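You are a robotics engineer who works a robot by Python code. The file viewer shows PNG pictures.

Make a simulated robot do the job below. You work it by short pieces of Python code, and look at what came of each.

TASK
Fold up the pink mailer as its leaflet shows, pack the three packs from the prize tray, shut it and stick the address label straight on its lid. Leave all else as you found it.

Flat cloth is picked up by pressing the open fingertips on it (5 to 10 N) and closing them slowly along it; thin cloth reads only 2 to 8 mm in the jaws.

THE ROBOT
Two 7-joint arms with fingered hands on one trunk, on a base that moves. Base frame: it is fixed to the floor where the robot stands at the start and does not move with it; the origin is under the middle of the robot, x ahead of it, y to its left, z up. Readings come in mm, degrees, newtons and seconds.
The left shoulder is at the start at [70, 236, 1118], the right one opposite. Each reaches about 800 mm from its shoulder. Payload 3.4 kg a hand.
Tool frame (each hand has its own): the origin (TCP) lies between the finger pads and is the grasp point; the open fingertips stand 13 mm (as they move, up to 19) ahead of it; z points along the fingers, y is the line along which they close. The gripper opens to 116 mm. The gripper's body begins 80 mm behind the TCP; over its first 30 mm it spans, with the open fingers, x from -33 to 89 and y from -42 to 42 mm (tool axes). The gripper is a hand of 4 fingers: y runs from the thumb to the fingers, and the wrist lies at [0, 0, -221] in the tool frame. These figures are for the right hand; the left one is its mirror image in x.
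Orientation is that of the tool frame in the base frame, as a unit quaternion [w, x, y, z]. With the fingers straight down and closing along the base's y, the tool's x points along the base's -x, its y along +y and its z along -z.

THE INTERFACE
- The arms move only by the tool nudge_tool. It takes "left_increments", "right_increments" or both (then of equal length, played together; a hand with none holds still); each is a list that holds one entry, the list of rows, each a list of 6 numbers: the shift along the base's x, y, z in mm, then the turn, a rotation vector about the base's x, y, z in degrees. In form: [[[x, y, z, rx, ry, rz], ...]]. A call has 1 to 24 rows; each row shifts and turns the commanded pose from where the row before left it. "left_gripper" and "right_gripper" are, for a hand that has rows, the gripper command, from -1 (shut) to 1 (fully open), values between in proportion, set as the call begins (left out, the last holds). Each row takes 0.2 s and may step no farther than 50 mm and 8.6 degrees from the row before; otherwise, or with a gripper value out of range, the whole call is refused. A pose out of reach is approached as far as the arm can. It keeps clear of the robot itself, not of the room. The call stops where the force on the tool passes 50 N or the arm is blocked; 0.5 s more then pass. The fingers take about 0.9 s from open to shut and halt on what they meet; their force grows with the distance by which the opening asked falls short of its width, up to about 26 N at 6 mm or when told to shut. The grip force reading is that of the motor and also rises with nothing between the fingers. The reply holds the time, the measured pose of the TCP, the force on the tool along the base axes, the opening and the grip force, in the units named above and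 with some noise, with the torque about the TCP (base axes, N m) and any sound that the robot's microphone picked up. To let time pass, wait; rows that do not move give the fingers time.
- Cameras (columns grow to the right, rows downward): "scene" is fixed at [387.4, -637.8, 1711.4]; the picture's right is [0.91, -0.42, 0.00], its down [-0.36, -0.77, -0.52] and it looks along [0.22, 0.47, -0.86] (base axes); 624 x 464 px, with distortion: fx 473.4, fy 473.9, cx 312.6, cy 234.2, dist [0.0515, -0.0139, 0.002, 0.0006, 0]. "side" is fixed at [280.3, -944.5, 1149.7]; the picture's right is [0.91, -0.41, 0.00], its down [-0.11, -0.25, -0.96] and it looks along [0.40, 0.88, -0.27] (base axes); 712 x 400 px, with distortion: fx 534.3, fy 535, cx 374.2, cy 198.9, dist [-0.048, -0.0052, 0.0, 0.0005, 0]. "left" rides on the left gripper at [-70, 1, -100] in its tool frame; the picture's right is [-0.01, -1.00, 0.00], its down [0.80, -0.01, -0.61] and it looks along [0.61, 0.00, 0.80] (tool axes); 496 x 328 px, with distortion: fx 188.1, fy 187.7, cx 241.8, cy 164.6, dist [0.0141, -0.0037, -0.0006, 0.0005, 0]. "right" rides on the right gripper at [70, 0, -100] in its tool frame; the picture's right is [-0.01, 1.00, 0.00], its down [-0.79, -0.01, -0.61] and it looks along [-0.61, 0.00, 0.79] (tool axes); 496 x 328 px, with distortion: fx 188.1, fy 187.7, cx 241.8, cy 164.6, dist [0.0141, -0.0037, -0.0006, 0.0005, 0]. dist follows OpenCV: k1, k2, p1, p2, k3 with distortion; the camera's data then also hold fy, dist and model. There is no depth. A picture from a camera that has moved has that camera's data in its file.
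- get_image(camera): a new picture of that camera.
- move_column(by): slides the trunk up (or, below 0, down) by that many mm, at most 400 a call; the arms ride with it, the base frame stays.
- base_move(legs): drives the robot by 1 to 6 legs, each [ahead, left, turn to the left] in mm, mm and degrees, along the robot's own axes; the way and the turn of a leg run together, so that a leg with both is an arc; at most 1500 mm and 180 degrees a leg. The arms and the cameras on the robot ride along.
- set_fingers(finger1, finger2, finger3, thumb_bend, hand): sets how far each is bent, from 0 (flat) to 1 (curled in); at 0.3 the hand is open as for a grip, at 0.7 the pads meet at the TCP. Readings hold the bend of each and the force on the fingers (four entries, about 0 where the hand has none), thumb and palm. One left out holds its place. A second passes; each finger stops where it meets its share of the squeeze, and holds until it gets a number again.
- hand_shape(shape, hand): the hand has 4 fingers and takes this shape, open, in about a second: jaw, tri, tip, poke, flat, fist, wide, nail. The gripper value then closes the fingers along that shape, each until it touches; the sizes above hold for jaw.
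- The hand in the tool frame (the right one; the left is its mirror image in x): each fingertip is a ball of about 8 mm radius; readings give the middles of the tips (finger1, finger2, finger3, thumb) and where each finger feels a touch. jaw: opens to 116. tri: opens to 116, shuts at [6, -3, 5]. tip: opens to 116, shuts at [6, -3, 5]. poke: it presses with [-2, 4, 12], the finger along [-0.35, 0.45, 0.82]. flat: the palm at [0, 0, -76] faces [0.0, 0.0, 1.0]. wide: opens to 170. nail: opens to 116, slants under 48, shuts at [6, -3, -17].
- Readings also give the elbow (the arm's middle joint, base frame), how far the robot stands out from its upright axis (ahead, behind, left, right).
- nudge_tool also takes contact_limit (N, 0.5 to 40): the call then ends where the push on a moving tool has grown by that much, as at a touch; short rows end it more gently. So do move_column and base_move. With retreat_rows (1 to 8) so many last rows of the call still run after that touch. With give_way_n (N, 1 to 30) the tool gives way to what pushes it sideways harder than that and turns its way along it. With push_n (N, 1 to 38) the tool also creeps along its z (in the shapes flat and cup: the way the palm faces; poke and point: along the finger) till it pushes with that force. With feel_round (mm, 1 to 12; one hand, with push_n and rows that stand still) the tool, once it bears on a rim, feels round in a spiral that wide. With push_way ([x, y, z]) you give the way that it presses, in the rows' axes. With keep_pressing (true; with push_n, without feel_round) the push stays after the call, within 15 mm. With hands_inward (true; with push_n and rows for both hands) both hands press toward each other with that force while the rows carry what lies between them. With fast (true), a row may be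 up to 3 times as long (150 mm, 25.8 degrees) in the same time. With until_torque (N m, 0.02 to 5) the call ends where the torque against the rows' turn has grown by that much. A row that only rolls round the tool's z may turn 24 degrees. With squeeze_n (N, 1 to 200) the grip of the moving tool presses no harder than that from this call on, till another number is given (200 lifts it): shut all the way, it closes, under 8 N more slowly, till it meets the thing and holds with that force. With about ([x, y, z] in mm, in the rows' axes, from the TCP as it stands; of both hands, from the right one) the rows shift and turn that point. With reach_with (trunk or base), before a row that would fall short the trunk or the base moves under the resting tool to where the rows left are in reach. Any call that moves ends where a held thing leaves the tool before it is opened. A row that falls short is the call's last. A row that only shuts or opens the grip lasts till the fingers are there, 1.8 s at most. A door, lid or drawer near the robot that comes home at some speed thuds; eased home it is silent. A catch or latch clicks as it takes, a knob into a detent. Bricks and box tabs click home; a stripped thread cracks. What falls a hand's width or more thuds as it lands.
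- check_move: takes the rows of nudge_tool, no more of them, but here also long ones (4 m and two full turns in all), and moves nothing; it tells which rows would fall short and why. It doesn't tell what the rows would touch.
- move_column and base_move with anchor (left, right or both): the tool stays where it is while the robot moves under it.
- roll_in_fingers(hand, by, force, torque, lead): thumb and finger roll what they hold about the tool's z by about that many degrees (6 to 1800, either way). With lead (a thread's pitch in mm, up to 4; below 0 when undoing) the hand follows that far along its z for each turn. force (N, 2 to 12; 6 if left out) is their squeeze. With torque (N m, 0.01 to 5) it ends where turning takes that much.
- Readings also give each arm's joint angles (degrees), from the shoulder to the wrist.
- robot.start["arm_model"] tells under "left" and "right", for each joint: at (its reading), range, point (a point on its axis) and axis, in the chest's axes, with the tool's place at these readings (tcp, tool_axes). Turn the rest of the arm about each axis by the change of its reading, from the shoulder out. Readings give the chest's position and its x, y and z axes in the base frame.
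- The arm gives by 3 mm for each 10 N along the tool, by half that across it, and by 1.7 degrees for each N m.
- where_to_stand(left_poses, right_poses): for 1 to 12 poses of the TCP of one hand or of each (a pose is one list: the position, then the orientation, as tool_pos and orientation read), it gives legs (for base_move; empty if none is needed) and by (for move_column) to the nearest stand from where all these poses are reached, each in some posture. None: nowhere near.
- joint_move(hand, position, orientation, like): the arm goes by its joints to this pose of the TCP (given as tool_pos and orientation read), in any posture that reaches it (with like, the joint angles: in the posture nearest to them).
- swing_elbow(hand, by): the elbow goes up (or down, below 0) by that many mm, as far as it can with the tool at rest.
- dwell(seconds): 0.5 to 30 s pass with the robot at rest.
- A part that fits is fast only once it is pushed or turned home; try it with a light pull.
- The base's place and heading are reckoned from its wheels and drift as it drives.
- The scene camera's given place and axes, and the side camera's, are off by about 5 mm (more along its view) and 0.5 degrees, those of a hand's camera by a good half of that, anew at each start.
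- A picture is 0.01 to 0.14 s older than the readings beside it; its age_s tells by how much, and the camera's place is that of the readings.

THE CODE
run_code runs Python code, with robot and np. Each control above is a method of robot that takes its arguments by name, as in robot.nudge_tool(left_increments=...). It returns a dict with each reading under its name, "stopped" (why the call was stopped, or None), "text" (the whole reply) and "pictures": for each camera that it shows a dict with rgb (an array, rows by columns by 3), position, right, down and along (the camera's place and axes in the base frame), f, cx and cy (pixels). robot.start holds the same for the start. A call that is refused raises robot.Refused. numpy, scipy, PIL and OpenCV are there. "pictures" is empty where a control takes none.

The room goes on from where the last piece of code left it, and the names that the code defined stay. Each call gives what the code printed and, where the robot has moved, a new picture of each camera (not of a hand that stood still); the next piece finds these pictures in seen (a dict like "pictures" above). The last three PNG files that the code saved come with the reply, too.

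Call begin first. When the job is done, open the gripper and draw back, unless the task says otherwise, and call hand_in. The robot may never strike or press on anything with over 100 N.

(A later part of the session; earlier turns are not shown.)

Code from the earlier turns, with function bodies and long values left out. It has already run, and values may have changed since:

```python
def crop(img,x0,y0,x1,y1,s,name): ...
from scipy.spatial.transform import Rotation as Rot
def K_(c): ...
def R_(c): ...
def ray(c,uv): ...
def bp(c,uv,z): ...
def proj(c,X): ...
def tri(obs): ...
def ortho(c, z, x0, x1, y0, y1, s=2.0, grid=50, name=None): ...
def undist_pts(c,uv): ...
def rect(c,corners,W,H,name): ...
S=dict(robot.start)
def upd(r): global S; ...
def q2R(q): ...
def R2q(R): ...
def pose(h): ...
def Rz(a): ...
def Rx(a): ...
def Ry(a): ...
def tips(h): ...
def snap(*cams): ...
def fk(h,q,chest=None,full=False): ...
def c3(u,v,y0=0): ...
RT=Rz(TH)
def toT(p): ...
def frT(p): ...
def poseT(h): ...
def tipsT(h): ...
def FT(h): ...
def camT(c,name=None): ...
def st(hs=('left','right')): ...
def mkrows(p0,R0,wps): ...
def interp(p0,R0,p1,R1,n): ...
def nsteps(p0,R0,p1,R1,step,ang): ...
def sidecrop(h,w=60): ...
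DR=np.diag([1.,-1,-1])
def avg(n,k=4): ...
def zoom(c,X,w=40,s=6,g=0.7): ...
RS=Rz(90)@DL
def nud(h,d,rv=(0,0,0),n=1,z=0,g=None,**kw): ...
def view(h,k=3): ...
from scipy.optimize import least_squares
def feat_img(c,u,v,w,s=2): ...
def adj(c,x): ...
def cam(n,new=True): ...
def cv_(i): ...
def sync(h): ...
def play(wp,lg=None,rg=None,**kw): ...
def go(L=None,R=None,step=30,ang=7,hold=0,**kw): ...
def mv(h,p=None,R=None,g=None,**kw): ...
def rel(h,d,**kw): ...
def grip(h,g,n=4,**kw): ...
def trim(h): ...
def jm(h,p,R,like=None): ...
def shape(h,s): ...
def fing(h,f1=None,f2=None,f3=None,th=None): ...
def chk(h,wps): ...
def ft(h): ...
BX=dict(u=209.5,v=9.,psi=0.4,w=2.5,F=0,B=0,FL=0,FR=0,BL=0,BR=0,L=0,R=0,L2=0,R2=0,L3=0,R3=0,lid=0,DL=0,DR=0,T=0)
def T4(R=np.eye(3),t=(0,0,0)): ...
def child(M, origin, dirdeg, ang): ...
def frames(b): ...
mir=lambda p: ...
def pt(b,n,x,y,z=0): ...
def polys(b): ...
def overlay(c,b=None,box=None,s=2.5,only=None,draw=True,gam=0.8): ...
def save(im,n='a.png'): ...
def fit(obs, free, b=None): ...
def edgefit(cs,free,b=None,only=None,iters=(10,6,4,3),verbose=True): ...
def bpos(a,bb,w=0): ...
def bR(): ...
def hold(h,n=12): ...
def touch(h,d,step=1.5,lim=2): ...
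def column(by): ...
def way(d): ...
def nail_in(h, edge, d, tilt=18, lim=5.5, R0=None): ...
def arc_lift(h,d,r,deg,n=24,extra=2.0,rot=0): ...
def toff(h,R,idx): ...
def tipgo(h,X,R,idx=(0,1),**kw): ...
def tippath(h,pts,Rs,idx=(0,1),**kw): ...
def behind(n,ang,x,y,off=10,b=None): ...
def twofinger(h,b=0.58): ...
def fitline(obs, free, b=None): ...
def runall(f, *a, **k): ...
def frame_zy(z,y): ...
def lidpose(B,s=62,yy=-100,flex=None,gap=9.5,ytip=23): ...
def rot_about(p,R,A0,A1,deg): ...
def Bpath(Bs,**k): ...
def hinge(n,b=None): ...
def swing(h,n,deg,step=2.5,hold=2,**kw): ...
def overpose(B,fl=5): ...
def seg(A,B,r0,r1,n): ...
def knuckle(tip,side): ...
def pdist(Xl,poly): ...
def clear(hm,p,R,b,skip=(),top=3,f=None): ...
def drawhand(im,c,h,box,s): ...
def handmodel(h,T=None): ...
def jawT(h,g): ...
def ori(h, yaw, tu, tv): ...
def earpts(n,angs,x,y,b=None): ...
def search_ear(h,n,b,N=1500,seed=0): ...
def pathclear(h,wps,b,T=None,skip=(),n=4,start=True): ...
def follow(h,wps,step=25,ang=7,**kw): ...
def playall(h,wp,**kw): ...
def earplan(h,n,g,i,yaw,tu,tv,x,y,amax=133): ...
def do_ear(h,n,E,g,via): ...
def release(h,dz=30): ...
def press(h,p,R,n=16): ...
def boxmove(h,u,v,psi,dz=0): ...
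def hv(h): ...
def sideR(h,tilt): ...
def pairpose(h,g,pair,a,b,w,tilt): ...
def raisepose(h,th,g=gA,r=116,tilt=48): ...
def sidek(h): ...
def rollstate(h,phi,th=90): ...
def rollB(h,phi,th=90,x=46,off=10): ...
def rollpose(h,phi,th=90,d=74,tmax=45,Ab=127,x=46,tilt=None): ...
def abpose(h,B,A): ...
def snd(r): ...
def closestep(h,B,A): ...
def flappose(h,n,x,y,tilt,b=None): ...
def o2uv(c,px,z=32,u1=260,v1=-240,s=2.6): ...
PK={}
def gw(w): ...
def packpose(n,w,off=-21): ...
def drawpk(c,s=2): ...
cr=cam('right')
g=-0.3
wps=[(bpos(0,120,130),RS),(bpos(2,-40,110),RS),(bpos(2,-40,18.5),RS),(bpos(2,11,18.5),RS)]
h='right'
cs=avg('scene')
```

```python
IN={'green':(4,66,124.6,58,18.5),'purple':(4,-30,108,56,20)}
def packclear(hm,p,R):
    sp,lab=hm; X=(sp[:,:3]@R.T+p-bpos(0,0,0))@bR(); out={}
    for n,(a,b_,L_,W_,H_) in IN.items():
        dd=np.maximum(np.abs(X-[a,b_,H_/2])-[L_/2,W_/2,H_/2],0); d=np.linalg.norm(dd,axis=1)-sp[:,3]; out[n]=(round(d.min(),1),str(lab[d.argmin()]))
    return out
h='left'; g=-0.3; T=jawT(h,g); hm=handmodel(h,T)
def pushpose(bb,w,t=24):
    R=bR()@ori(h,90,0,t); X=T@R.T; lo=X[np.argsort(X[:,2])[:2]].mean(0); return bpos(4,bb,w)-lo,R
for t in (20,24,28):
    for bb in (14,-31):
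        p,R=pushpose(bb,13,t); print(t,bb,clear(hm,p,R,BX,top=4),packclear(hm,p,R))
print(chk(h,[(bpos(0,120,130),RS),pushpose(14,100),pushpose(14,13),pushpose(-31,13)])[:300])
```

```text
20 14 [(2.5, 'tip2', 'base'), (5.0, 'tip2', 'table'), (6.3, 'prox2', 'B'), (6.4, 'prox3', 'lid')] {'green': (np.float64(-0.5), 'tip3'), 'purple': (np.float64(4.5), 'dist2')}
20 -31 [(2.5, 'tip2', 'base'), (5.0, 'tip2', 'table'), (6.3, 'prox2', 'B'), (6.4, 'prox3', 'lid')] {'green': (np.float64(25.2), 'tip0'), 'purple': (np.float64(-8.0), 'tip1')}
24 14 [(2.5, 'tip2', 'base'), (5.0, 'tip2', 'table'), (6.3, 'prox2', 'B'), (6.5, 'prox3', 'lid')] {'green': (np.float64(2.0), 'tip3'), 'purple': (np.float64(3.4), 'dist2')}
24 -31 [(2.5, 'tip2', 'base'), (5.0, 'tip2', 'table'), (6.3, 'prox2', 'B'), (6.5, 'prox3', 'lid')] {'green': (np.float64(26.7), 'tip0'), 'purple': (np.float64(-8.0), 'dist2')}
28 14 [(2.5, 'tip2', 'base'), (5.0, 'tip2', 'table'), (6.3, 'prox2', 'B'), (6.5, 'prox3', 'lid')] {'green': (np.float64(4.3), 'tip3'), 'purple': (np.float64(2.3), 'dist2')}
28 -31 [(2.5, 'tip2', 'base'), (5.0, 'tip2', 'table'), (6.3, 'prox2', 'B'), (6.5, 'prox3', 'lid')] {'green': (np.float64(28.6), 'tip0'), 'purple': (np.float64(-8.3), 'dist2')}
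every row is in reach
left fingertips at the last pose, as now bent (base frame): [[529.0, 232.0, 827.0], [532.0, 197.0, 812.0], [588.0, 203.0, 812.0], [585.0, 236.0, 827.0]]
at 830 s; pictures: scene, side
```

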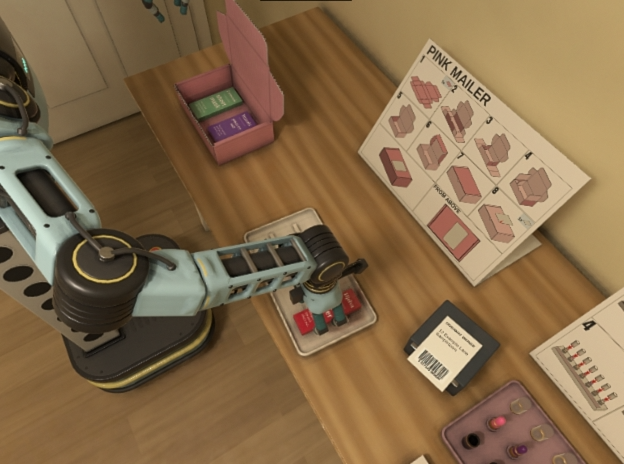

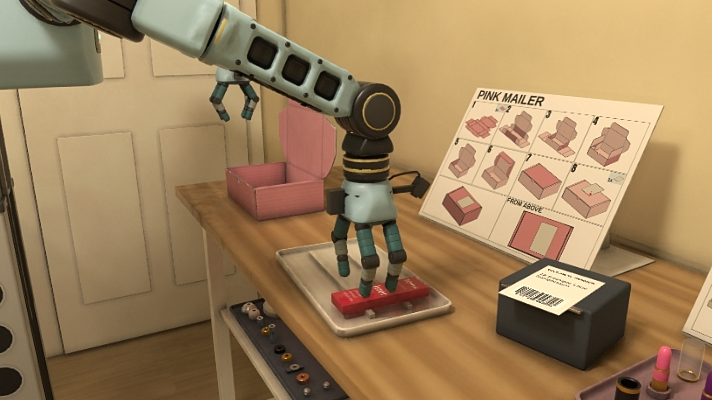

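```python
def pushpose(bb,w,t=24):
    R=bR()@ori('left',90,0,t); X=jawT('left',-0.3)@R.T; lo=X[np.argsort(X[:,2])[:2]].mean(0); return bpos(2,bb,w)-lo,R
h='left'
runall(mv,h,bpos(-5,120,130),RS); runall(mv,h,*pushpose(14,95),hold=1); trim(h); runall(mv,h,*pushpose(14,40),step=15,hold=1); ft(h)
mv(h,*pushpose(14,14),step=5,hold=1,contact_limit=3); ft(h)
r=mv(h,*pushpose(-29,14),step=4,hold=2,contact_limit=4); ft(h)
runall(mv,h,*pushpose(-15,20),step=5); runall(mv,h,*pushpose(0,100),step=15,hold=1)
cl=cam('left'); save(overlay(cl,s=2),'a.png')
runall(mv,h,bpos(-10,60,130),RS,hold=1); cl=avg('left',3); ortho(cl,19.5,60,260,-80,190,s=3,name='b.png')
runall(mv,h,np.array([150,290,180.]),RS)
h='right'; PK['red'][1]-=2
r=mv(h,*packpose('red',27),step=6,hold=1,contact_limit=4); ft(h)
r=grip(h,-1,n=4,squeeze_n=10); ft(h); print(S['right_gripper_width'])
r=mv(h,*packpose('red',60),step=8); r=mv(h,*packpose('red',130),step=15,hold=3); ft(h); print(S.get('right_mean force'))
cs=avg('scene'); ortho(cs,19,60,260,-80,190,s=3,name='c.png')
```

```text
trim left [ 1.4  0.7 -0.2] [0.2 0.1 0.1]
left p [164.1  84.9  49.6] F [ 0.1 -0.6  0.1] ff [0.0, 0.1, 0.0, 0.0, 0.0, 0.1] tips [[136.1, 104.1, 53.1], [136.1, 69.2, 37.5], [192.1, 69.7, 36.9], [192.3, 103.8, 52.3]]
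left p [165.1  84.1  25.6] F [-0.6  0.7  0.4] ff [0.0, 0.0, 0.0, 0.0, 0.1, 0.0] tips [[137.1, 103.3, 29.1], [137.2, 68.4, 13.5], [193.2, 68.9, 12.9], [193.3, 103.0, 28.3]]
left p [163.5  41.2  25.1] F [-0.  -0.3 -0.3] ff [0.0, 0.1, 0.1, 0.0, 0.0, 0.0] tips [[135.5, 60.4, 28.6], [135.6, 25.5, 13.0], [192.1, 26.2, 13.0], [191.7, 60.2, 27.8]]
right p [  95.9 -511.4   26.3] F [0.7 0.  0.2] ff [0.0, 0.1, 0.0, 0.1, 0.1, 0.0] tips [[112.9, -545.9, 21.7], [75.0, -543.6, 21.1], [79.5, -475.7, 21.4], [117.4, -478.3, 22.1]]
right p [  95.9 -511.2   26. ] F [1.5 0.5 0.2] ff [8.7, 10.1, 9.6, 0.0, 9.2, 0.0] tips [[112.8, -539.4, 21.2], [75.0, -536.9, 20.7], [79.2, -483.9, 21.1], [117.0, -487.8, 21.4]]
36.0
right p [  96.7 -511.7  128.3] F [ 0.5 -0.1  0.5] ff [8.8, 10.1, 9.6, 0.0, 9.2, 0.1] tips [[113.5, -539.9, 123.5], [75.7, -537.4, 123.0], [79.9, -484.4, 123.4], [117.8, -488.3, 123.7]]
[-0.39, -0.11, 0.11]
at 853 s; pictures: scene, right, left, side, a.png, b.png, c.png
```

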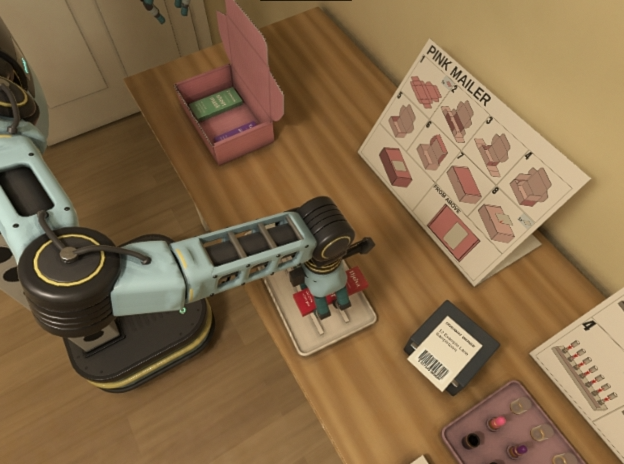

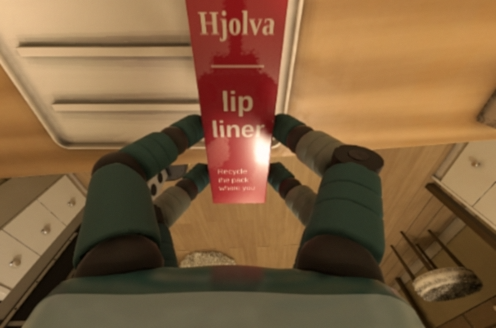

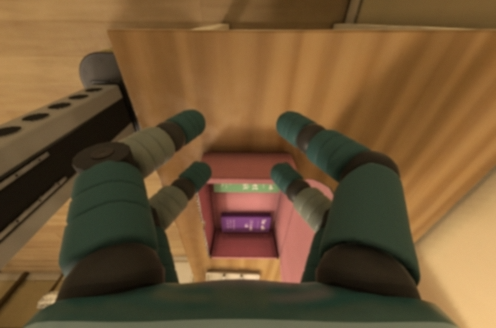

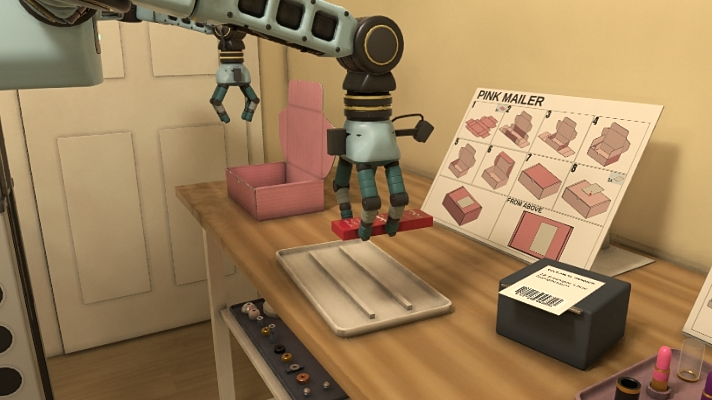

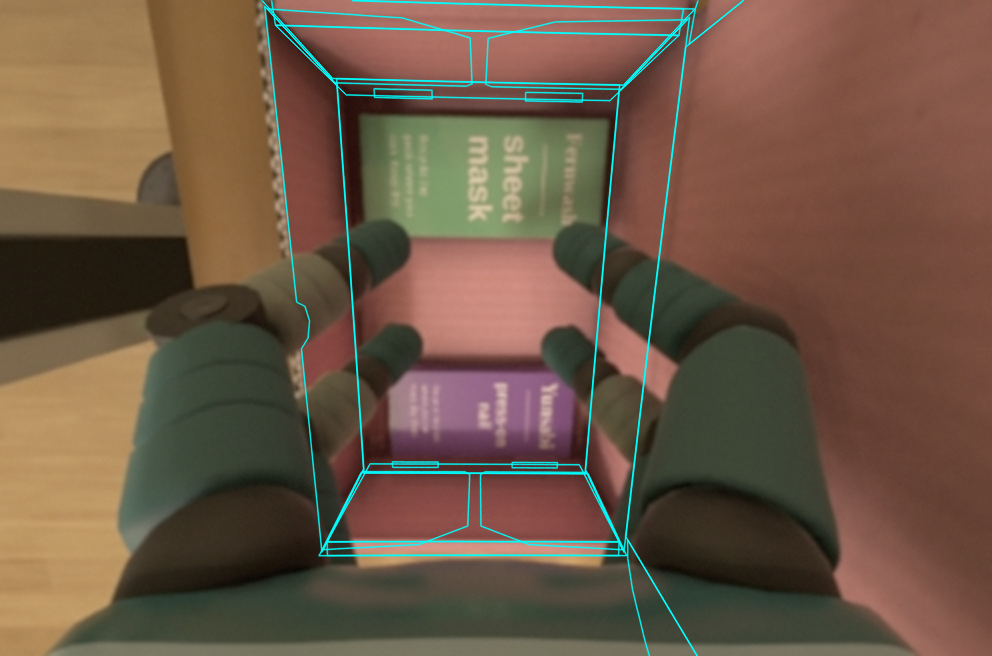

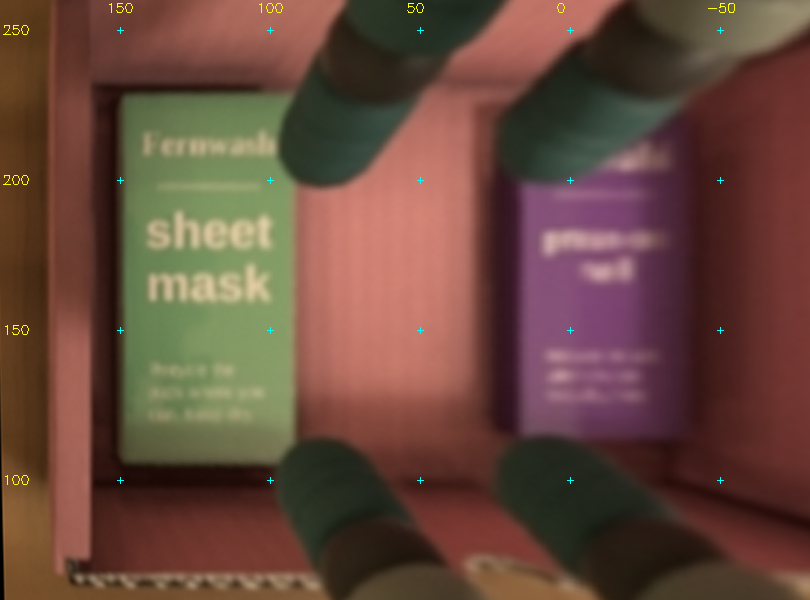

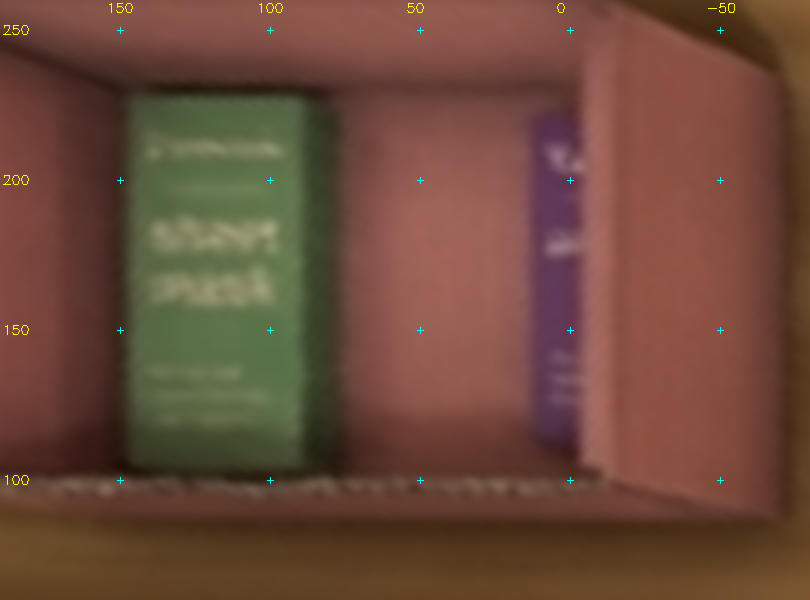

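```python
h='right'; trim(h)
follow(h,[(bpos(-32,-220,135),DR),(bpos(-32,0,125),DR)],step=25)
runall(mv,h,bpos(-19,-1,95),DR,step=10,hold=2); ft(h)
r=mv(h,bpos(-18.5,-1,40),DR,step=8,contact_limit=4,hold=2); ft(h); trim(h)
r=mv(h,bpos(-18,-0.7,23),DR,step=2,contact_limit=2.5,hold=1); ft(h)
r=grip(h,gw(44),n=4,squeeze_n=200); ft(h)
runall(mv,h,bpos(-20,-1,60),DR,step=8); runall(mv,h,bpos(-28,-1,110),DR,step=15,hold=1,g=0.6)
cr=cam('right'); save(overlay(cr,s=2),'a.png')
follow(h,[(np.array([140,-190,190.]),DR)])
cs=avg('scene'); cd=avg('side'); cl=cam('left'); ortho(cs,19,60,260,-80,190,s=3,name='c.png')
b=edgefit([cs,cd,cl],['u','v','psi','lid','DR','DL'],only=['lid','T','DL','DR','R','F','L'])
```

```text
trim right [ 2.   0.5 -1.8] [-0.1 -0.1  0. ]
right p [144.6  53.5  94.6] F [ 0.4 -0.  -0.3] ff [8.7, 10.0, 9.7, 0.1, 9.1, 0.1] tips [[163.2, 28.0, 90.0], [126.0, 27.5, 90.4], [125.8, 79.5, 89.7], [163.2, 79.5, 90.9]]
right p [144.8  54.3  41.1] F [-0.2  0.1 -0.7] ff [8.9, 10.0, 9.7, 0.0, 9.1, 0.0] tips [[163.4, 28.8, 36.4], [126.2, 28.3, 36.9], [126.0, 80.3, 36.2], [163.4, 80.3, 37.4]]
trim right [0.7 0.2 1.2] [-0.1  0.   0.1]
right p [145.8  53.7  23.1] F [0.1 0.2 0.4] ff [8.9, 10.1, 9.7, 0.0, 9.2, 0.1] tips [[164.5, 28.2, 18.4], [127.3, 27.7, 18.9], [127.1, 79.7, 18.2], [164.5, 79.7, 19.4]]
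right p [145.8  53.7  23.2] F [0.  0.4 0. ] ff [0.1, 0.0, 0.2, 0.1, 0.0, 0.0] tips [[165.0, 23.6, 18.5], [126.8, 23.2, 18.3], [126.8, 83.4, 18.5], [165.2, 83.2, 17.8]]
edgefit 297 {'u': 163.9, 'v': 58.6, 'psi': -0.1, 'lid': -4.7, 'DR': -4.7, 'DL': -1.2} med 0.39
at 874 s; pictures: scene, right, side, a.png, c.png
```

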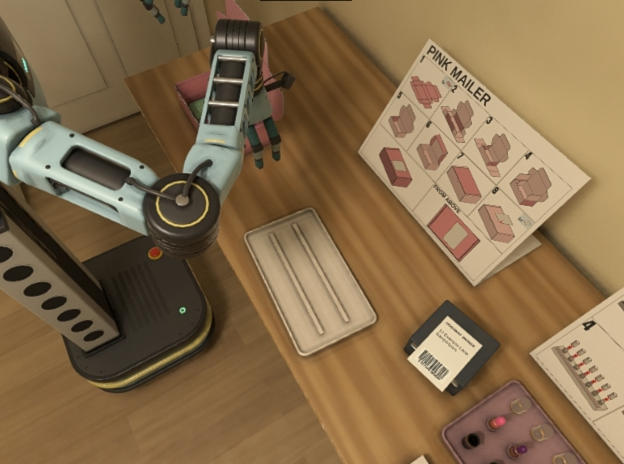

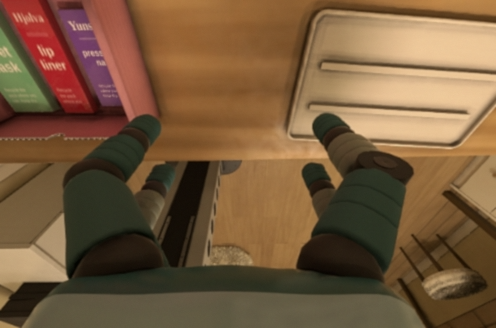

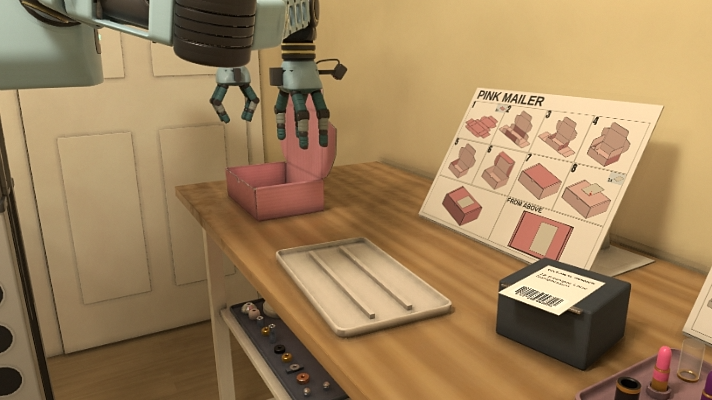

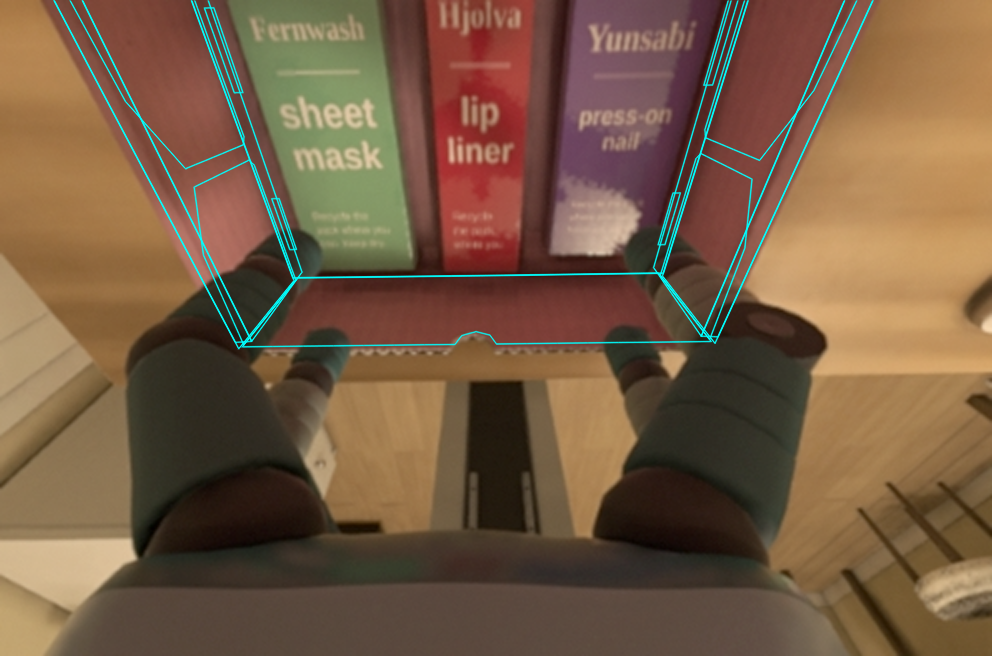

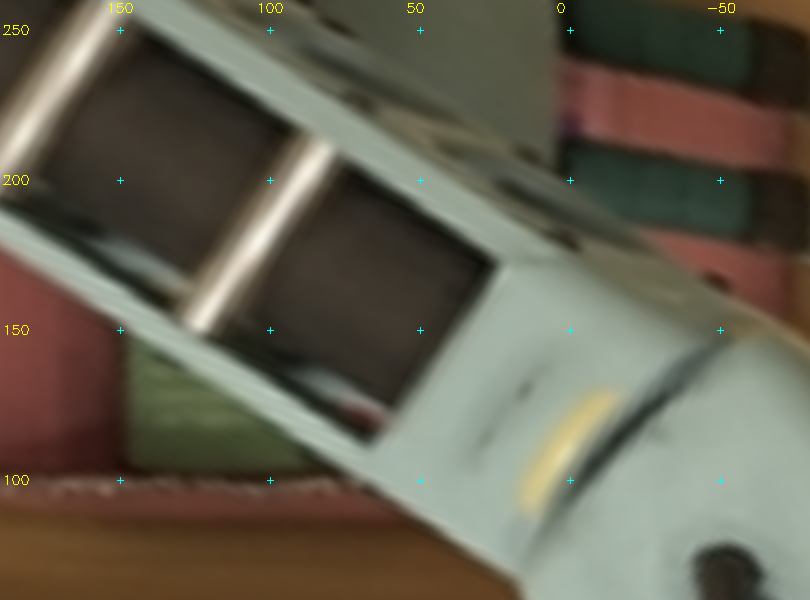

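```python
import types
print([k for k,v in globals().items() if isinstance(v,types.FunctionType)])
am=robot.start['arm_model']
for h in ('left','right'):
    print(h,am[h])
print(S['chest position'],S['chest axes'],S['trunk travel left (down, up)'])
cd=avg('side',6); crop(cd['rgb'],410,80,670,275,4,'a.png')
cs=avg('scene',6); crop(cs['rgb'],355,35,600,295,4,'b.png')
```

```text
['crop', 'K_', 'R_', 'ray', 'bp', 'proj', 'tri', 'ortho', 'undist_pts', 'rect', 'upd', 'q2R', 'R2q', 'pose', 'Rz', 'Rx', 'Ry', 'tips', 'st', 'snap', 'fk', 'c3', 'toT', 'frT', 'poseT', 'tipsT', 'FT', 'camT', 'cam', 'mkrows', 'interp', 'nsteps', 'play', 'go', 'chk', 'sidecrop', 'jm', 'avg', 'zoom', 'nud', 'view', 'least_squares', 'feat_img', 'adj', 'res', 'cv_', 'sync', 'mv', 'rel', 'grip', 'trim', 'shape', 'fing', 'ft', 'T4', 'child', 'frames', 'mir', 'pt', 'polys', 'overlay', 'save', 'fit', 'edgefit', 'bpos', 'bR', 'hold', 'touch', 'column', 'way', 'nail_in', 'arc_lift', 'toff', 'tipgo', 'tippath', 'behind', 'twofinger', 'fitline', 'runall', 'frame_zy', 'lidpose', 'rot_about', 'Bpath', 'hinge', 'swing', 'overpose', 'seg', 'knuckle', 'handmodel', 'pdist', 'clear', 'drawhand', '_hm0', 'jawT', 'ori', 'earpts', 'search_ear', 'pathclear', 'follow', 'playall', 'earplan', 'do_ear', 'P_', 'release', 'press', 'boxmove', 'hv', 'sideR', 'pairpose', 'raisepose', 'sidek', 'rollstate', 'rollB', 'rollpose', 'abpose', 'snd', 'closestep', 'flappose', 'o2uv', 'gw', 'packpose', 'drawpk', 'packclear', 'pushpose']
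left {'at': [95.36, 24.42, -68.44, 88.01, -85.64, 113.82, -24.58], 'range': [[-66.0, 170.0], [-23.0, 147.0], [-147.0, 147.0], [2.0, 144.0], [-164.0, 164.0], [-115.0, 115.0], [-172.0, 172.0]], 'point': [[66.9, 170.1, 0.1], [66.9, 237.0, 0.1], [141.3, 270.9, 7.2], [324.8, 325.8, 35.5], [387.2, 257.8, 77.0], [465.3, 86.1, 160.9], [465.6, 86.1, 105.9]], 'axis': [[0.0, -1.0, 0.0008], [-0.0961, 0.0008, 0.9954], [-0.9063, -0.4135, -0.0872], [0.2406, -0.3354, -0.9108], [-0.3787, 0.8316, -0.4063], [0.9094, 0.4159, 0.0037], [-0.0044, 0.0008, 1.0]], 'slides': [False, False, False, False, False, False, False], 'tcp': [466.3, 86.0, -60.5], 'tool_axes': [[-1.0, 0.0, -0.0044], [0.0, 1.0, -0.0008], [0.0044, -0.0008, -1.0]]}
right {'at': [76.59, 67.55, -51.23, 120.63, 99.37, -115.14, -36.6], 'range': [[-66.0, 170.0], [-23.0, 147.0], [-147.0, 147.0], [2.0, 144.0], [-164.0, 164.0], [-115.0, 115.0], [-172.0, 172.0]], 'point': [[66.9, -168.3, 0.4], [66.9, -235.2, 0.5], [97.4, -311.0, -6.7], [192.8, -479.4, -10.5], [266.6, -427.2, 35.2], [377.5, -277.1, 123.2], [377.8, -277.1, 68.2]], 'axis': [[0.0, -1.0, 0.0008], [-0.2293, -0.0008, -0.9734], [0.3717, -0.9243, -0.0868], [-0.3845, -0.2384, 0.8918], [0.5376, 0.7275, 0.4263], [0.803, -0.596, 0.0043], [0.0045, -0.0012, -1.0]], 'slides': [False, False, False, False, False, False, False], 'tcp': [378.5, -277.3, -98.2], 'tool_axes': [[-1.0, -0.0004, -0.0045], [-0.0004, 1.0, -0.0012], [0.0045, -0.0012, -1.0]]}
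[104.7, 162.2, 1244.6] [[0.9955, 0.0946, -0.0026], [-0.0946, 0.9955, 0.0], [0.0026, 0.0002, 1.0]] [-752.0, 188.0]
at 874 s; pictures: a.png, b.png
```

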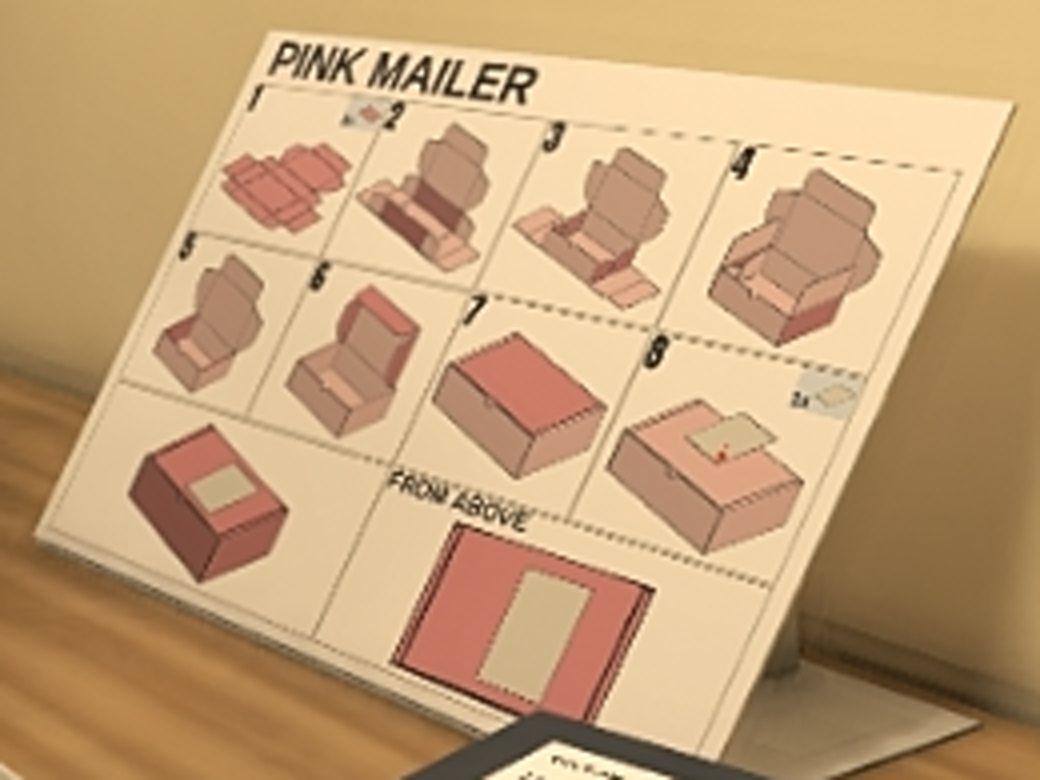

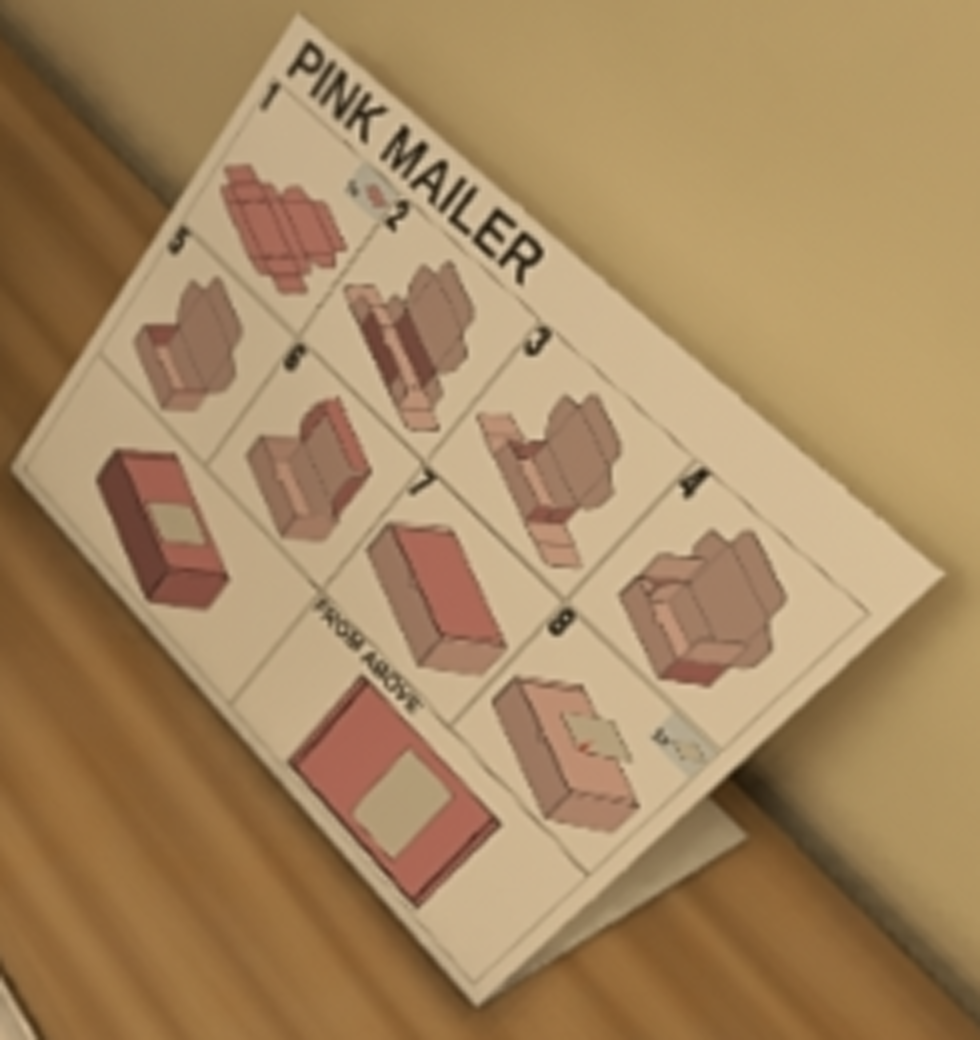

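```python
def FK(h,q,dz=0,du=0):
    m=am[h]; Rm=np.eye(3); t=np.zeros(3); pts=[]
    for i in range(7):
        ax=np.array(m['axis'][i]); ax=ax/np.linalg.norm(ax); P=np.array(m['point'][i]); pts.append(Rm@P+t)
        Q=Rot.from_rotvec(ax*np.radians(q[i]-m['at'][i])).as_matrix(); t=Rm@(P-Q@P)+t; Rm=Rm@Q
    p=Rm@np.array(m['tcp'])+t; R=Rm@np.array(m['tool_axes']).T
    C=np.array(S['chest axes']).T; c=np.array(S['chest position'])
    off=np.array([du,0,dz])
    return toT(C@p+c)+off,RT.T@C@R,toT(np.array(pts)@C.T+c)+off
for h in ('left','right'):
    p,R,pts=FK(h,S[h+'_joint angles']); print(p-poseT(h)[0],Rot.from_matrix(R@poseT(h)[1].T).as_rotvec(degrees=True),pts.round(0).tolist())
```

```text
[-2.6 -0.6  0.3] [-0.1 -0.  -0.2] [[-222.0, 200.0, 445.0], [-222.0, 267.0, 445.0], [-183.0, 339.0, 453.0], [-68.0, 494.0, 467.0], [16.0, 442.0, 446.0], [149.0, 291.0, 399.0], [150.0, 291.0, 344.0]]
[-3.1  0.3  2.7] [-0.2 -0.1  0.1] [[-222.0, -138.0, 445.0], [-222.0, -205.0, 445.0], [-182.0, -274.0, 425.0], [-63.0, -419.0, 379.0], [17.0, -357.0, 386.0], [136.0, -191.0, 416.0], [136.0, -191.0, 361.0]]
at 874 s; pictures: none, as the robot has not moved
```

```python
def IK(h,p,R,q0,dz=0,du=0,wreg=0.02):
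    rg=np.array(am[h]['range'])+[3,-3]; q0=np.clip(q0,rg[:,0]+.1,rg[:,1]-.1)
    def f(q):
        pp,RR,_=FK(h,q,dz,du); return np.r_[pp-p,4*Rot.from_matrix(RR@R.T).as_rotvec(degrees=True),wreg*(q-q0)]
    s=least_squares(f,q0,bounds=(rg[:,0],rg[:,1]),max_nfev=40); return s.x,np.linalg.norm(s.fun[:6])
def ikpath(h,wps,q0=None,dz=0,du=0,show=True):
    q=np.array(S[h+'_joint angles'] if q0 is None else q0,float); out=[]
    for p,R in wps:
        q,e=IK(h,p,R,q,dz,du); out.append((q,e))
        if show: print('  ',p.round(0),q.round(0),'err',round(e,1),'elb',FK(h,q,dz,du)[2][3].round(0))
    return out
def fl(h): return 'DL' if h=='left' else 'DR'
def fpose(h,th,lid,x=33,y=82,tilt=45,up=True,b=None):
    bb=dict(b or BX,lid=lid,DL=th,DR=th); p,R=flappose(h,fl(h),x,y,tilt,bb)
    return p,(R@Rz(180) if up else R)
for h in ('right','left'):
    for up in (True,False):
        print(h,'camera up' if up else 'camera out')
        pre=[(fpose(h,0,-4.5,up=up)[0],sideR(h,30))]
        ikpath(h,pre+[fpose(h,th,-4.5,up=up) for th in (0,30,60,90)]+[fpose(h,90,l,up=up) for l in (20,42)])
```

```text
right camera up
   [244. -85. 156.] [ 57.  37. -58.  81. -92.  78. -56.] err 0.0 elb [ -18. -351.  331.]
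   [244. -85. 156.] [  50.   35.  -48.   73.  -82.   79. -156.] err 0.0 elb [ -30. -346.  307.]
   [226. -81. 157.] [  35.   46.  -43.  104. -104.   60. -113.] err 0.0 elb [ -89. -390.  291.]
   [212. -68. 158.] [  24.   39.  -40.  120. -146.   69.  -67.] err 0.0 elb [-111. -363.  249.]
   [206. -49. 159.] [  50.   34.  -73.  118. -161.   88.  -16.] err 0.0 elb [ -32. -338.  297.]
   [173. -49. 138.] [ 102.    5. -144.  122. -161.   89.   57.] err 7.8 elb [  51. -211.  478.]
   [152. -49. 110.] [  86.   -7. -144.  109. -161.  112.   61.] err 57.5 elb [  45. -155.  404.]
right camera out
   [244. -85. 156.] [ 57.  37. -58.  81. -92.  78. -56.] err 0.0 elb [ -18. -351.  331.]
   [244. -85. 156.] [ 54.  38. -56.  73. -76.  75.  23.] err 0.0 elb [ -27. -355.  322.]
   [226. -81. 157.] [  42.   51.  -53.  104. -100.   54.   69.] err 0.0 elb [ -81. -403.  315.]
   [212. -68. 158.] [  31.   44.  -48.  120. -143.   65.  119.] err 0.0 elb [ -98. -381.  275.]
   [206. -49. 159.] [  50.   34.  -73.  118. -161.   88.  164.] err 0.0 elb [ -32. -337.  297.]
   [173. -49. 138.] [  61.   42.  -86.  125. -161.   81.  169.] err 91.6 elb [ -27. -367.  339.]
   [152. -49. 110.] [  68.   44.  -93.  127. -161.   77.  169.] err 182.3 elb [ -21. -373.  361.]
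left camera up
   [244. 195. 156.] [ 79.  47. -92.  81. -68.  64. -65.] err 0.0 elb [-19. 449. 406.]
   [244. 195. 156.] [  65.   47.  -75.   71.  -59.   70. -166.] err 0.0 elb [-29. 446. 364.]
   [226. 191. 157.] [  62.   63.  -78.  103.  -81.   42. -121.] err 0.0 elb [-85. 497. 380.]
   [212. 178. 158.] [  50.   62.  -69.  122. -134.   50.  -54.] err 0.0 elb [-98. 495. 354.]
   [206. 160. 159.] [  48.   45.  -70.  123. -159.   83.  -18.] err 0.0 elb [-56. 440. 308.]
   [173. 160. 138.] [ 103.   13. -144.  126. -161.   89.   53.] err 29.0 elb [ 47. 311. 483.]
   [152. 160. 110.] [  88.   -1. -144.  114. -161.  112.   61.] err 76.6 elb [ 51. 247. 412.]
left camera out
   [244. 195. 156.] [ 79.  47. -92.  81. -68.  64. -65.] err 0.0 elb [-19. 449. 406.]
   [244. 195. 156.] [ 79.  47. -97.  71. -45.  64.   8.] err 0.0 elb [-19. 448. 401.]
   [226. 191. 157.] [  86.   62. -107.  103.  -69.   33.   55.] err 0.0 elb [-70. 496. 425.]
   [212. 178. 158.] [  71.   63.  -92.  122. -134.   44.  135.] err 0.0 elb [-82. 499. 395.]
   [206. 160. 159.] [  59.   47.  -82.  123. -155.   80.  169.] err 0.0 elb [-40. 446. 342.]
   [173. 160. 138.] [  60.   53.  -85.  130. -161.   75.  169.] err 88.1 elb [-59. 469. 353.]
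   [152. 160. 110.] [  65.   57.  -91.  132. -161.   69.  169.] err 180.2 elb [-63. 480. 372.]
at 874 s; pictures: none, as the robot has not moved
```

```python
for tilt in (35,40,45):
  for y in (70,82):
    b2=dict(BX,T=63)
    out=[]
    for th,l in ((0,-4.5),(45,-4.5),(90,-4.5),(90,42)):
        bb=dict(b2,DL=th,DR=th,lid=l); p,R=fpose('right',th,l,y=y,tilt=tilt)
        c=clear(handmodel('right',jawT('right',-0.8)),p,R,bb,skip=(('tip','DR'),('dist','DR')),top=2); out.append(c)
    print(tilt,y,out)
for du in (0,-50,-100):
  for dz in (-100,-200,-280):
    row=[]
    for h in ('right','left'):
        pre=[(fpose(h,0,-4.5)[0],sideR(h,30))]
        o=ikpath(h,pre+[fpose(h,th,-4.5,tilt=40,y=76) for th in (0,30,60,90)]+[fpose(h,90,l,tilt=40,y=76) for l in (10,26,42)],dz=dz,du=du,show=False)
        row.append(([round(e) for q,e in o],o[-1][0].round(0).tolist()))
    print(du,dz,row)
```

```text
35 70 [[(13.2, 'tip0', 'lid'), (28.7, 'prox3', 'DR')], [(13.6, 'tip3', 'lid'), (28.1, 'prox3', 'T')], [(5.7, 'body', 'T'), (9.4, 'tip3', 'lid')], [(2.8, 'tip1', 'R2'), (3.6, 'tip1', 'R')]]
35 82 [[(13.2, 'tip0', 'lid'), (32.1, 'prox3', 'DR')], [(13.6, 'tip3', 'lid'), (21.2, 'prox3', 'T')], [(1.4, 'prox3', 'T'), (9.4, 'tip3', 'lid')], [(1.4, 'prox3', 'T'), (9.4, 'tip3', 'lid')]]
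40 70 [[(14.0, 'tip3', 'lid'), (28.6, 'prox3', 'DR')], [(14.4, 'tip3', 'lid'), (28.6, 'prox0', 'DR')], [(10.4, 'tip3', 'lid'), (14.2, 'body', 'T')], [(2.5, 'tip1', 'R2'), (3.3, 'tip1', 'R')]]
40 82 [[(14.0, 'tip0', 'lid'), (32.1, 'prox3', 'DR')], [(14.4, 'tip3', 'lid'), (26.9, 'prox3', 'T')], [(8.8, 'prox3', 'T'), (10.4, 'tip3', 'lid')], [(8.8, 'prox3', 'T'), (10.4, 'tip3', 'lid')]]
45 70 [[(14.9, 'tip3', 'lid'), (28.4, 'prox3', 'DR')], [(15.4, 'tip3', 'lid'), (28.4, 'prox0', 'DR')], [(11.6, 'tip3', 'lid'), (19.0, 'cam', 'T')], [(2.3, 'tip1', 'R2'), (2.6, 'prox2', 'F')]]
45 82 [[(14.9, 'tip3', 'lid'), (32.0, 'prox0', 'DR')], [(15.4, 'tip3', 'lid'), (32.0, 'prox0', 'DR')], [(11.6, 'tip3', 'lid'), (16.3, 'prox3', 'T')], [(11.1, 'tip1', 'R2'), (11.2, 'prox2', 'F')]]
0 -100 [([0, 0, 0, 0, 0, 0, 0, 15], [105.0, -2.0, -144.0, 128.0, -161.0, 109.0, 63.0]), ([0, 0, 0, 0, 0, 0, 7, 38], [106.0, 5.0, -144.0, 133.0, -161.0, 110.0, 61.0])]
0 -200 [([0, 0, 0, 0, 0, 0, 2, 1], [119.0, 11.0, -135.0, 141.0, -161.0, 106.0, 53.0]), ([0, 0, 0, 0, 0, 0, 26, 24], [123.0, 9.0, -144.0, 141.0, -161.0, 105.0, 60.0])]
0 -280 [([0, 0, 0, 0, 0, 0, 0, 20], [110.0, 26.0, -111.0, 141.0, -161.0, 109.0, 25.0]), ([0, 0, 0, 0, 0, 0, 21, 47], [114.0, 31.0, -117.0, 141.0, -161.0, 106.0, 27.0])]
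-50 -100 [([0, 0, 0, 0, 0, 0, 0, 20], [107.0, -0.0, -144.0, 121.0, -161.0, 100.0, 60.0]), ([0, 0, 0, 0, 0, 0, 8, 42], [108.0, 7.0, -144.0, 125.0, -161.0, 100.0, 58.0])]
-50 -200 [([0, 0, 0, 0, 0, 0, 0, 0], [123.0, 10.0, -140.0, 133.0, -161.0, 95.0, 54.0]), ([0, 0, 0, 0, 0, 0, 0, 16], [128.0, 15.0, -144.0, 138.0, -161.0, 93.0, 55.0])]
-50 -280 [([0, 0, 0, 0, 0, 0, 0, 0], [119.0, 30.0, -120.0, 138.0, -161.0, 94.0, 29.0]), ([0, 0, 0, 0, 0, 0, 0, 11], [132.0, 33.0, -134.0, 141.0, -161.0, 87.0, 36.0])]
-100 -100 [([0, 3, 0, 0, 0, 0, 0, 25], [107.0, 1.0, -144.0, 112.0, -161.0, 90.0, 56.0]), ([0, 8, 0, 0, 0, 0, 6, 45], [109.0, 9.0, -144.0, 116.0, -161.0, 90.0, 54.0])]
-100 -200 [([0, 3, 0, 0, 0, 0, 0, 0], [125.0, 8.0, -144.0, 124.0, -161.0, 84.0, 56.0]), ([0, 6, 0, 0, 0, 0, 0, 20], [127.0, 17.0, -144.0, 128.0, -161.0, 84.0, 51.0])]
-100 -280 [([11, 14, 45, 85, 85, 137, 0, 0], [122.0, 28.0, -124.0, 129.0, -161.0, 84.0, 30.0]), ([12, 17, 0, 0, 0, 0, 0, 0], [139.0, 27.0, -143.0, 134.0, -161.0, 75.0, 44.0])]
at 874 s; pictures: none, as the robot has not moved
```

```python
def flipq(q):
    q=np.array(q,float); q[4]+=180 if q[4]<0 else -180; q[5]=-q[5]; q[6]+=-180 if q[6]>0 else 180; return q
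for du,dz in ((0,0),(0,-80),(0,-160),(-50,-80)):
  for h,q0 in (('right',[54,38,-56,73,-76,75,23]),('left',[65,47,-75,71,-59,70,14])):
    print(h,du,dz)
    ikpath(h,[fpose(h,th,-4.5,tilt=45,y=82,up=False) for th in (0,30,60,90)]+[fpose(h,90,l,tilt=45,y=82,up=False) for l in (10,26,42)],q0=flipq(q0),dz=dz,du=du)
b2=dict(BX,T=63)
for tilt,y in ((45,82),(48,82),(45,76),(50,82)):
    out=[]
    for th,l in ((0,-4.5),(45,-4.5),(90,-4.5),(90,42)):
        bb=dict(b2,DL=th,DR=th,lid=l); p,R=fpose('right',th,l,y=y,tilt=tilt,up=False)
        c=clear(handmodel('right',jawT('right',-0.8)),p,R,bb,skip=(('tip','DR'),('dist','DR')),top=3); out.append(c)
    print(tilt,y,out[2:])
```

```text
right 0 0
   [244. -85. 156.] [  54.   38.  -56.   73.  104.  -75. -157.] err 0.0 elb [ -27. -355.  323.]
   [226. -81. 157.] [  42.   51.  -53.  104.   80.  -54. -111.] err 0.0 elb [ -81. -403.  316.]
   [212. -68. 158.] [ 31.  45. -48. 120.  37. -65. -61.] err 0.0 elb [ -97. -382.  275.]
   [206. -49. 159.] [ 32.  27. -54. 118.   8. -92. -31.] err 0.0 elb [ -73. -307.  237.]
   [185. -49. 148.] [ 25.  32. -63. 124. -14. -83. -22.] err 0.0 elb [-108. -329.  228.]
   [166. -49. 131.] [ 19.  35. -73. 120. -42. -76.  -6.] err 0.0 elb [-135. -340.  221.]
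   [152. -49. 110.] [ 18.  33. -82. 107. -67. -77.  12.] err 0.0 elb [-143. -331.  213.]
left 0 0
   [244. 195. 156.] [  65.   47.  -75.   71.  121.  -70. -166.] err 0.0 elb [-29. 446. 364.]
   [226. 191. 157.] [  62.   63.  -79.  103.   99.  -42. -121.] err 0.0 elb [-85. 497. 380.]
   [212. 178. 158.] [ 50.  62. -69. 122.  46. -50. -54.] err 0.0 elb [-98. 495. 354.]
   [206. 160. 159.] [ 48.  45. -70. 123.  21. -83. -18.] err 0.0 elb [-56. 440. 308.]
   [185. 160. 148.] [ 40.  48. -77. 129.  -5. -80.  -8.] err 0.0 elb [-84. 451. 293.]
   [166. 160. 131.] [ 33.  48. -87. 125. -36. -79.   6.] err 0.0 elb [-107.  449.  273.]
   [152. 160. 110.] [ 29.  43. -95. 111. -61. -83.  20.] err 0.0 elb [-116.  431.  251.]
right 0 -80
   [244. -85. 156.] [  61.   40.  -54.   79.  106.  -80. -149.] err 0.0 elb [ -19. -365.  270.]
   [226. -81. 157.] [  52.   53.  -52.  108.   85.  -61. -105.] err 0.0 elb [ -69. -411.  267.]
   [212. -68. 158.] [ 47.  48. -51. 125.  48. -72. -56.] err 0.0 elb [ -66. -395.  242.]
   [206. -49. 159.] [  50.   30.  -59.  123.   24. -100.  -24.] err 0.0 elb [ -21. -321.  217.]
   [185. -49. 148.] [ 45.  35. -69. 132.   2. -95. -16.] err 0.0 elb [ -46. -341.  204.]
   [166. -49. 131.] [ 40.  38. -83. 132. -27. -91.  -7.] err 0.0 elb [ -70. -353.  189.]
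   [152. -49. 110.] [ 37.  37. -94. 123. -53. -90.   6.] err 0.0 elb [ -84. -349.  176.]
left 0 -80
   [244. 195. 156.] [  73.   50.  -73.   77.  121.  -76. -158.] err 0.0 elb [-30. 457. 313.]
   [226. 191. 157.] [  71.   65.  -75.  107.  102.  -51. -115.] err 0.0 elb [-88. 504. 326.]
   [212. 178. 158.] [ 66.  65. -72. 126.  59. -57. -54.] err 0.0 elb [-89. 503. 316.]
   [206. 160. 159.] [ 67.  47. -75. 128.  37. -88. -14.] err 0.0 elb [-28. 448. 291.]
   [185. 160. 148.] [ 61.  51. -83. 137.  11. -88.  -5.] err 0.0 elb [-49. 460. 272.]
   [166. 160. 131.] [ 53.  51. -95. 138. -22. -88.   4.] err 0.0 elb [-66. 461. 246.]
   [152. 160. 110.] [  48.   47. -106.  128.  -50.  -92.   15.] err 0.0 elb [-74. 448. 219.]
right 0 -160
   [244. -85. 156.] [  69.   40.  -52.   80.  108.  -87. -142.] err 0.0 elb [  -7. -364.  220.]
   [226. -81. 157.] [  63.   53.  -51.  109.   91.  -69. -100.] err 0.0 elb [ -52. -410.  217.]
   [212. -68. 158.] [ 63.  49. -53. 125.  61. -79. -53.] err 0.0 elb [ -40. -397.  210.]
   [206. -49. 159.] [  69.   31.  -62.  123.   41. -105.  -19.] err 0.0 elb [  13. -326.  209.]
   [185. -49. 148.] [  65.   36.  -71.  135.   21. -103.  -11.] err 0.0 elb [  -2. -343.  194.]
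   [166. -49. 131.] [  62.   38.  -87.  140.   -8. -102.   -4.] err 0.0 elb [ -17. -352.  176.]
   [152. -49. 110.] [  58.   37. -103.  136.  -37. -102.    4.] err 0.0 elb [ -26. -349.  157.]
left 0 -160
   [244. 195. 156.] [  81.   50.  -71.   78.  123.  -82. -151.] err 0.0 elb [-25. 458. 262.]
   [226. 191. 157.] [  80.   65.  -72.  108.  106.  -60. -110.] err 0.0 elb [-83. 504. 269.]
   [212. 178. 158.] [ 81.  65. -72. 126.  72. -64. -55.] err 0.0 elb [-81. 503. 271.]
   [206. 160. 159.] [ 85.  47. -76. 128.  54. -91. -14.] err 0.0 elb [-16. 449. 273.]
   [185. 160. 148.] [ 80.  51. -83. 141.  31. -92.  -4.] err 0.0 elb [-30. 462. 255.]
   [166. 160. 131.] [ 72.  46. -97. 141.  -4. -98.   4.] err 22.5 elb [-21. 443. 218.]
   [152. 160. 110.] [  67.   48. -113.  141.  -36.  -99.   12.] err 0.5 elb [-39. 453. 197.]
right -50 -80
   [244. -85. 156.] [  67.   30.  -55.   58.  105.  -85. -157.] err 0.0 elb [ -37. -322.  285.]
   [226. -81. 157.] [  57.   46.  -54.   94.   87.  -63. -112.] err 0.0 elb [ -89. -385.  266.]
   [212. -68. 158.] [ 51.  43. -53. 113.  51. -70. -62.] err 0.0 elb [ -94. -376.  245.]
   [206. -49. 159.] [ 54.  28. -59. 112.  26. -94. -28.] err 0.0 elb [ -58. -312.  229.]
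   [185. -49. 148.] [ 48.  33. -67. 122.   6. -89. -20.] err 0.0 elb [ -84. -334.  210.]
   [166. -49. 131.] [ 42.  37. -77. 125. -22. -84.  -8.] err 0.0 elb [-111. -347.  193.]
   [152. -49. 110.] [ 38.  36. -88. 117. -49. -82.   6.] err 0.0 elb [-126. -344.  177.]
left -50 -80
   [244. 195. 156.] [  76.   38.  -74.   56.  121.  -82. -165.] err 0.0 elb [-43. 412. 317.]
   [226. 191. 157.] [  74.   57.  -77.   93.  105.  -53. -121.] err 0.0 elb [-103.  480.  323.]
   [212. 178. 158.] [ 70.  58. -74. 114.  63. -55. -60.] err 0.0 elb [-112.  485.  314.]
   [206. 160. 159.] [ 71.  44. -76. 117.  39. -83. -19.] err 0.0 elb [-64. 435. 299.]
   [185. 160. 148.] [ 64.  48. -82. 127.  15. -81.  -8.] err 0.0 elb [-86. 451. 279.]
   [166. 160. 131.] [ 56.  49. -91. 130. -16. -81.   3.] err 0.0 elb [-105.  454.  252.]
   [152. 160. 110.] [  50.   46. -101.  121.  -45.  -85.   16.] err 0.0 elb [-113.  443.  224.]
45 82 [[(11.6, 'tip1', 'lid'), (14.1, 'box', 'T'), (32.0, 'prox2', 'DR')], [(11.1, 'tip3', 'R2'), (11.2, 'prox0', 'F'), (11.6, 'tip1', 'lid')]]
48 82 [[(12.3, 'tip1', 'lid'), (17.8, 'box', 'T'), (31.8, 'prox1', 'DR')], [(8.0, 'prox0', 'F'), (11.1, 'tip3', 'R2'), (11.9, 'tip3', 'R')]]
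45 76 [[(11.6, 'tip1', 'lid'), (12.5, 'box', 'T'), (30.1, 'prox1', 'DR')], [(6.7, 'tip3', 'R2'), (7.3, 'prox0', 'F'), (7.5, 'tip3', 'R')]]
50 82 [[(12.8, 'tip1', 'lid'), (20.5, 'box', 'T'), (31.7, 'prox1', 'DR')], [(5.9, 'prox0', 'F'), (11.1, 'tip3', 'R2'), (11.9, 'tip3', 'R')]]
at 874 s; pictures: none, as the robot has not moved
```

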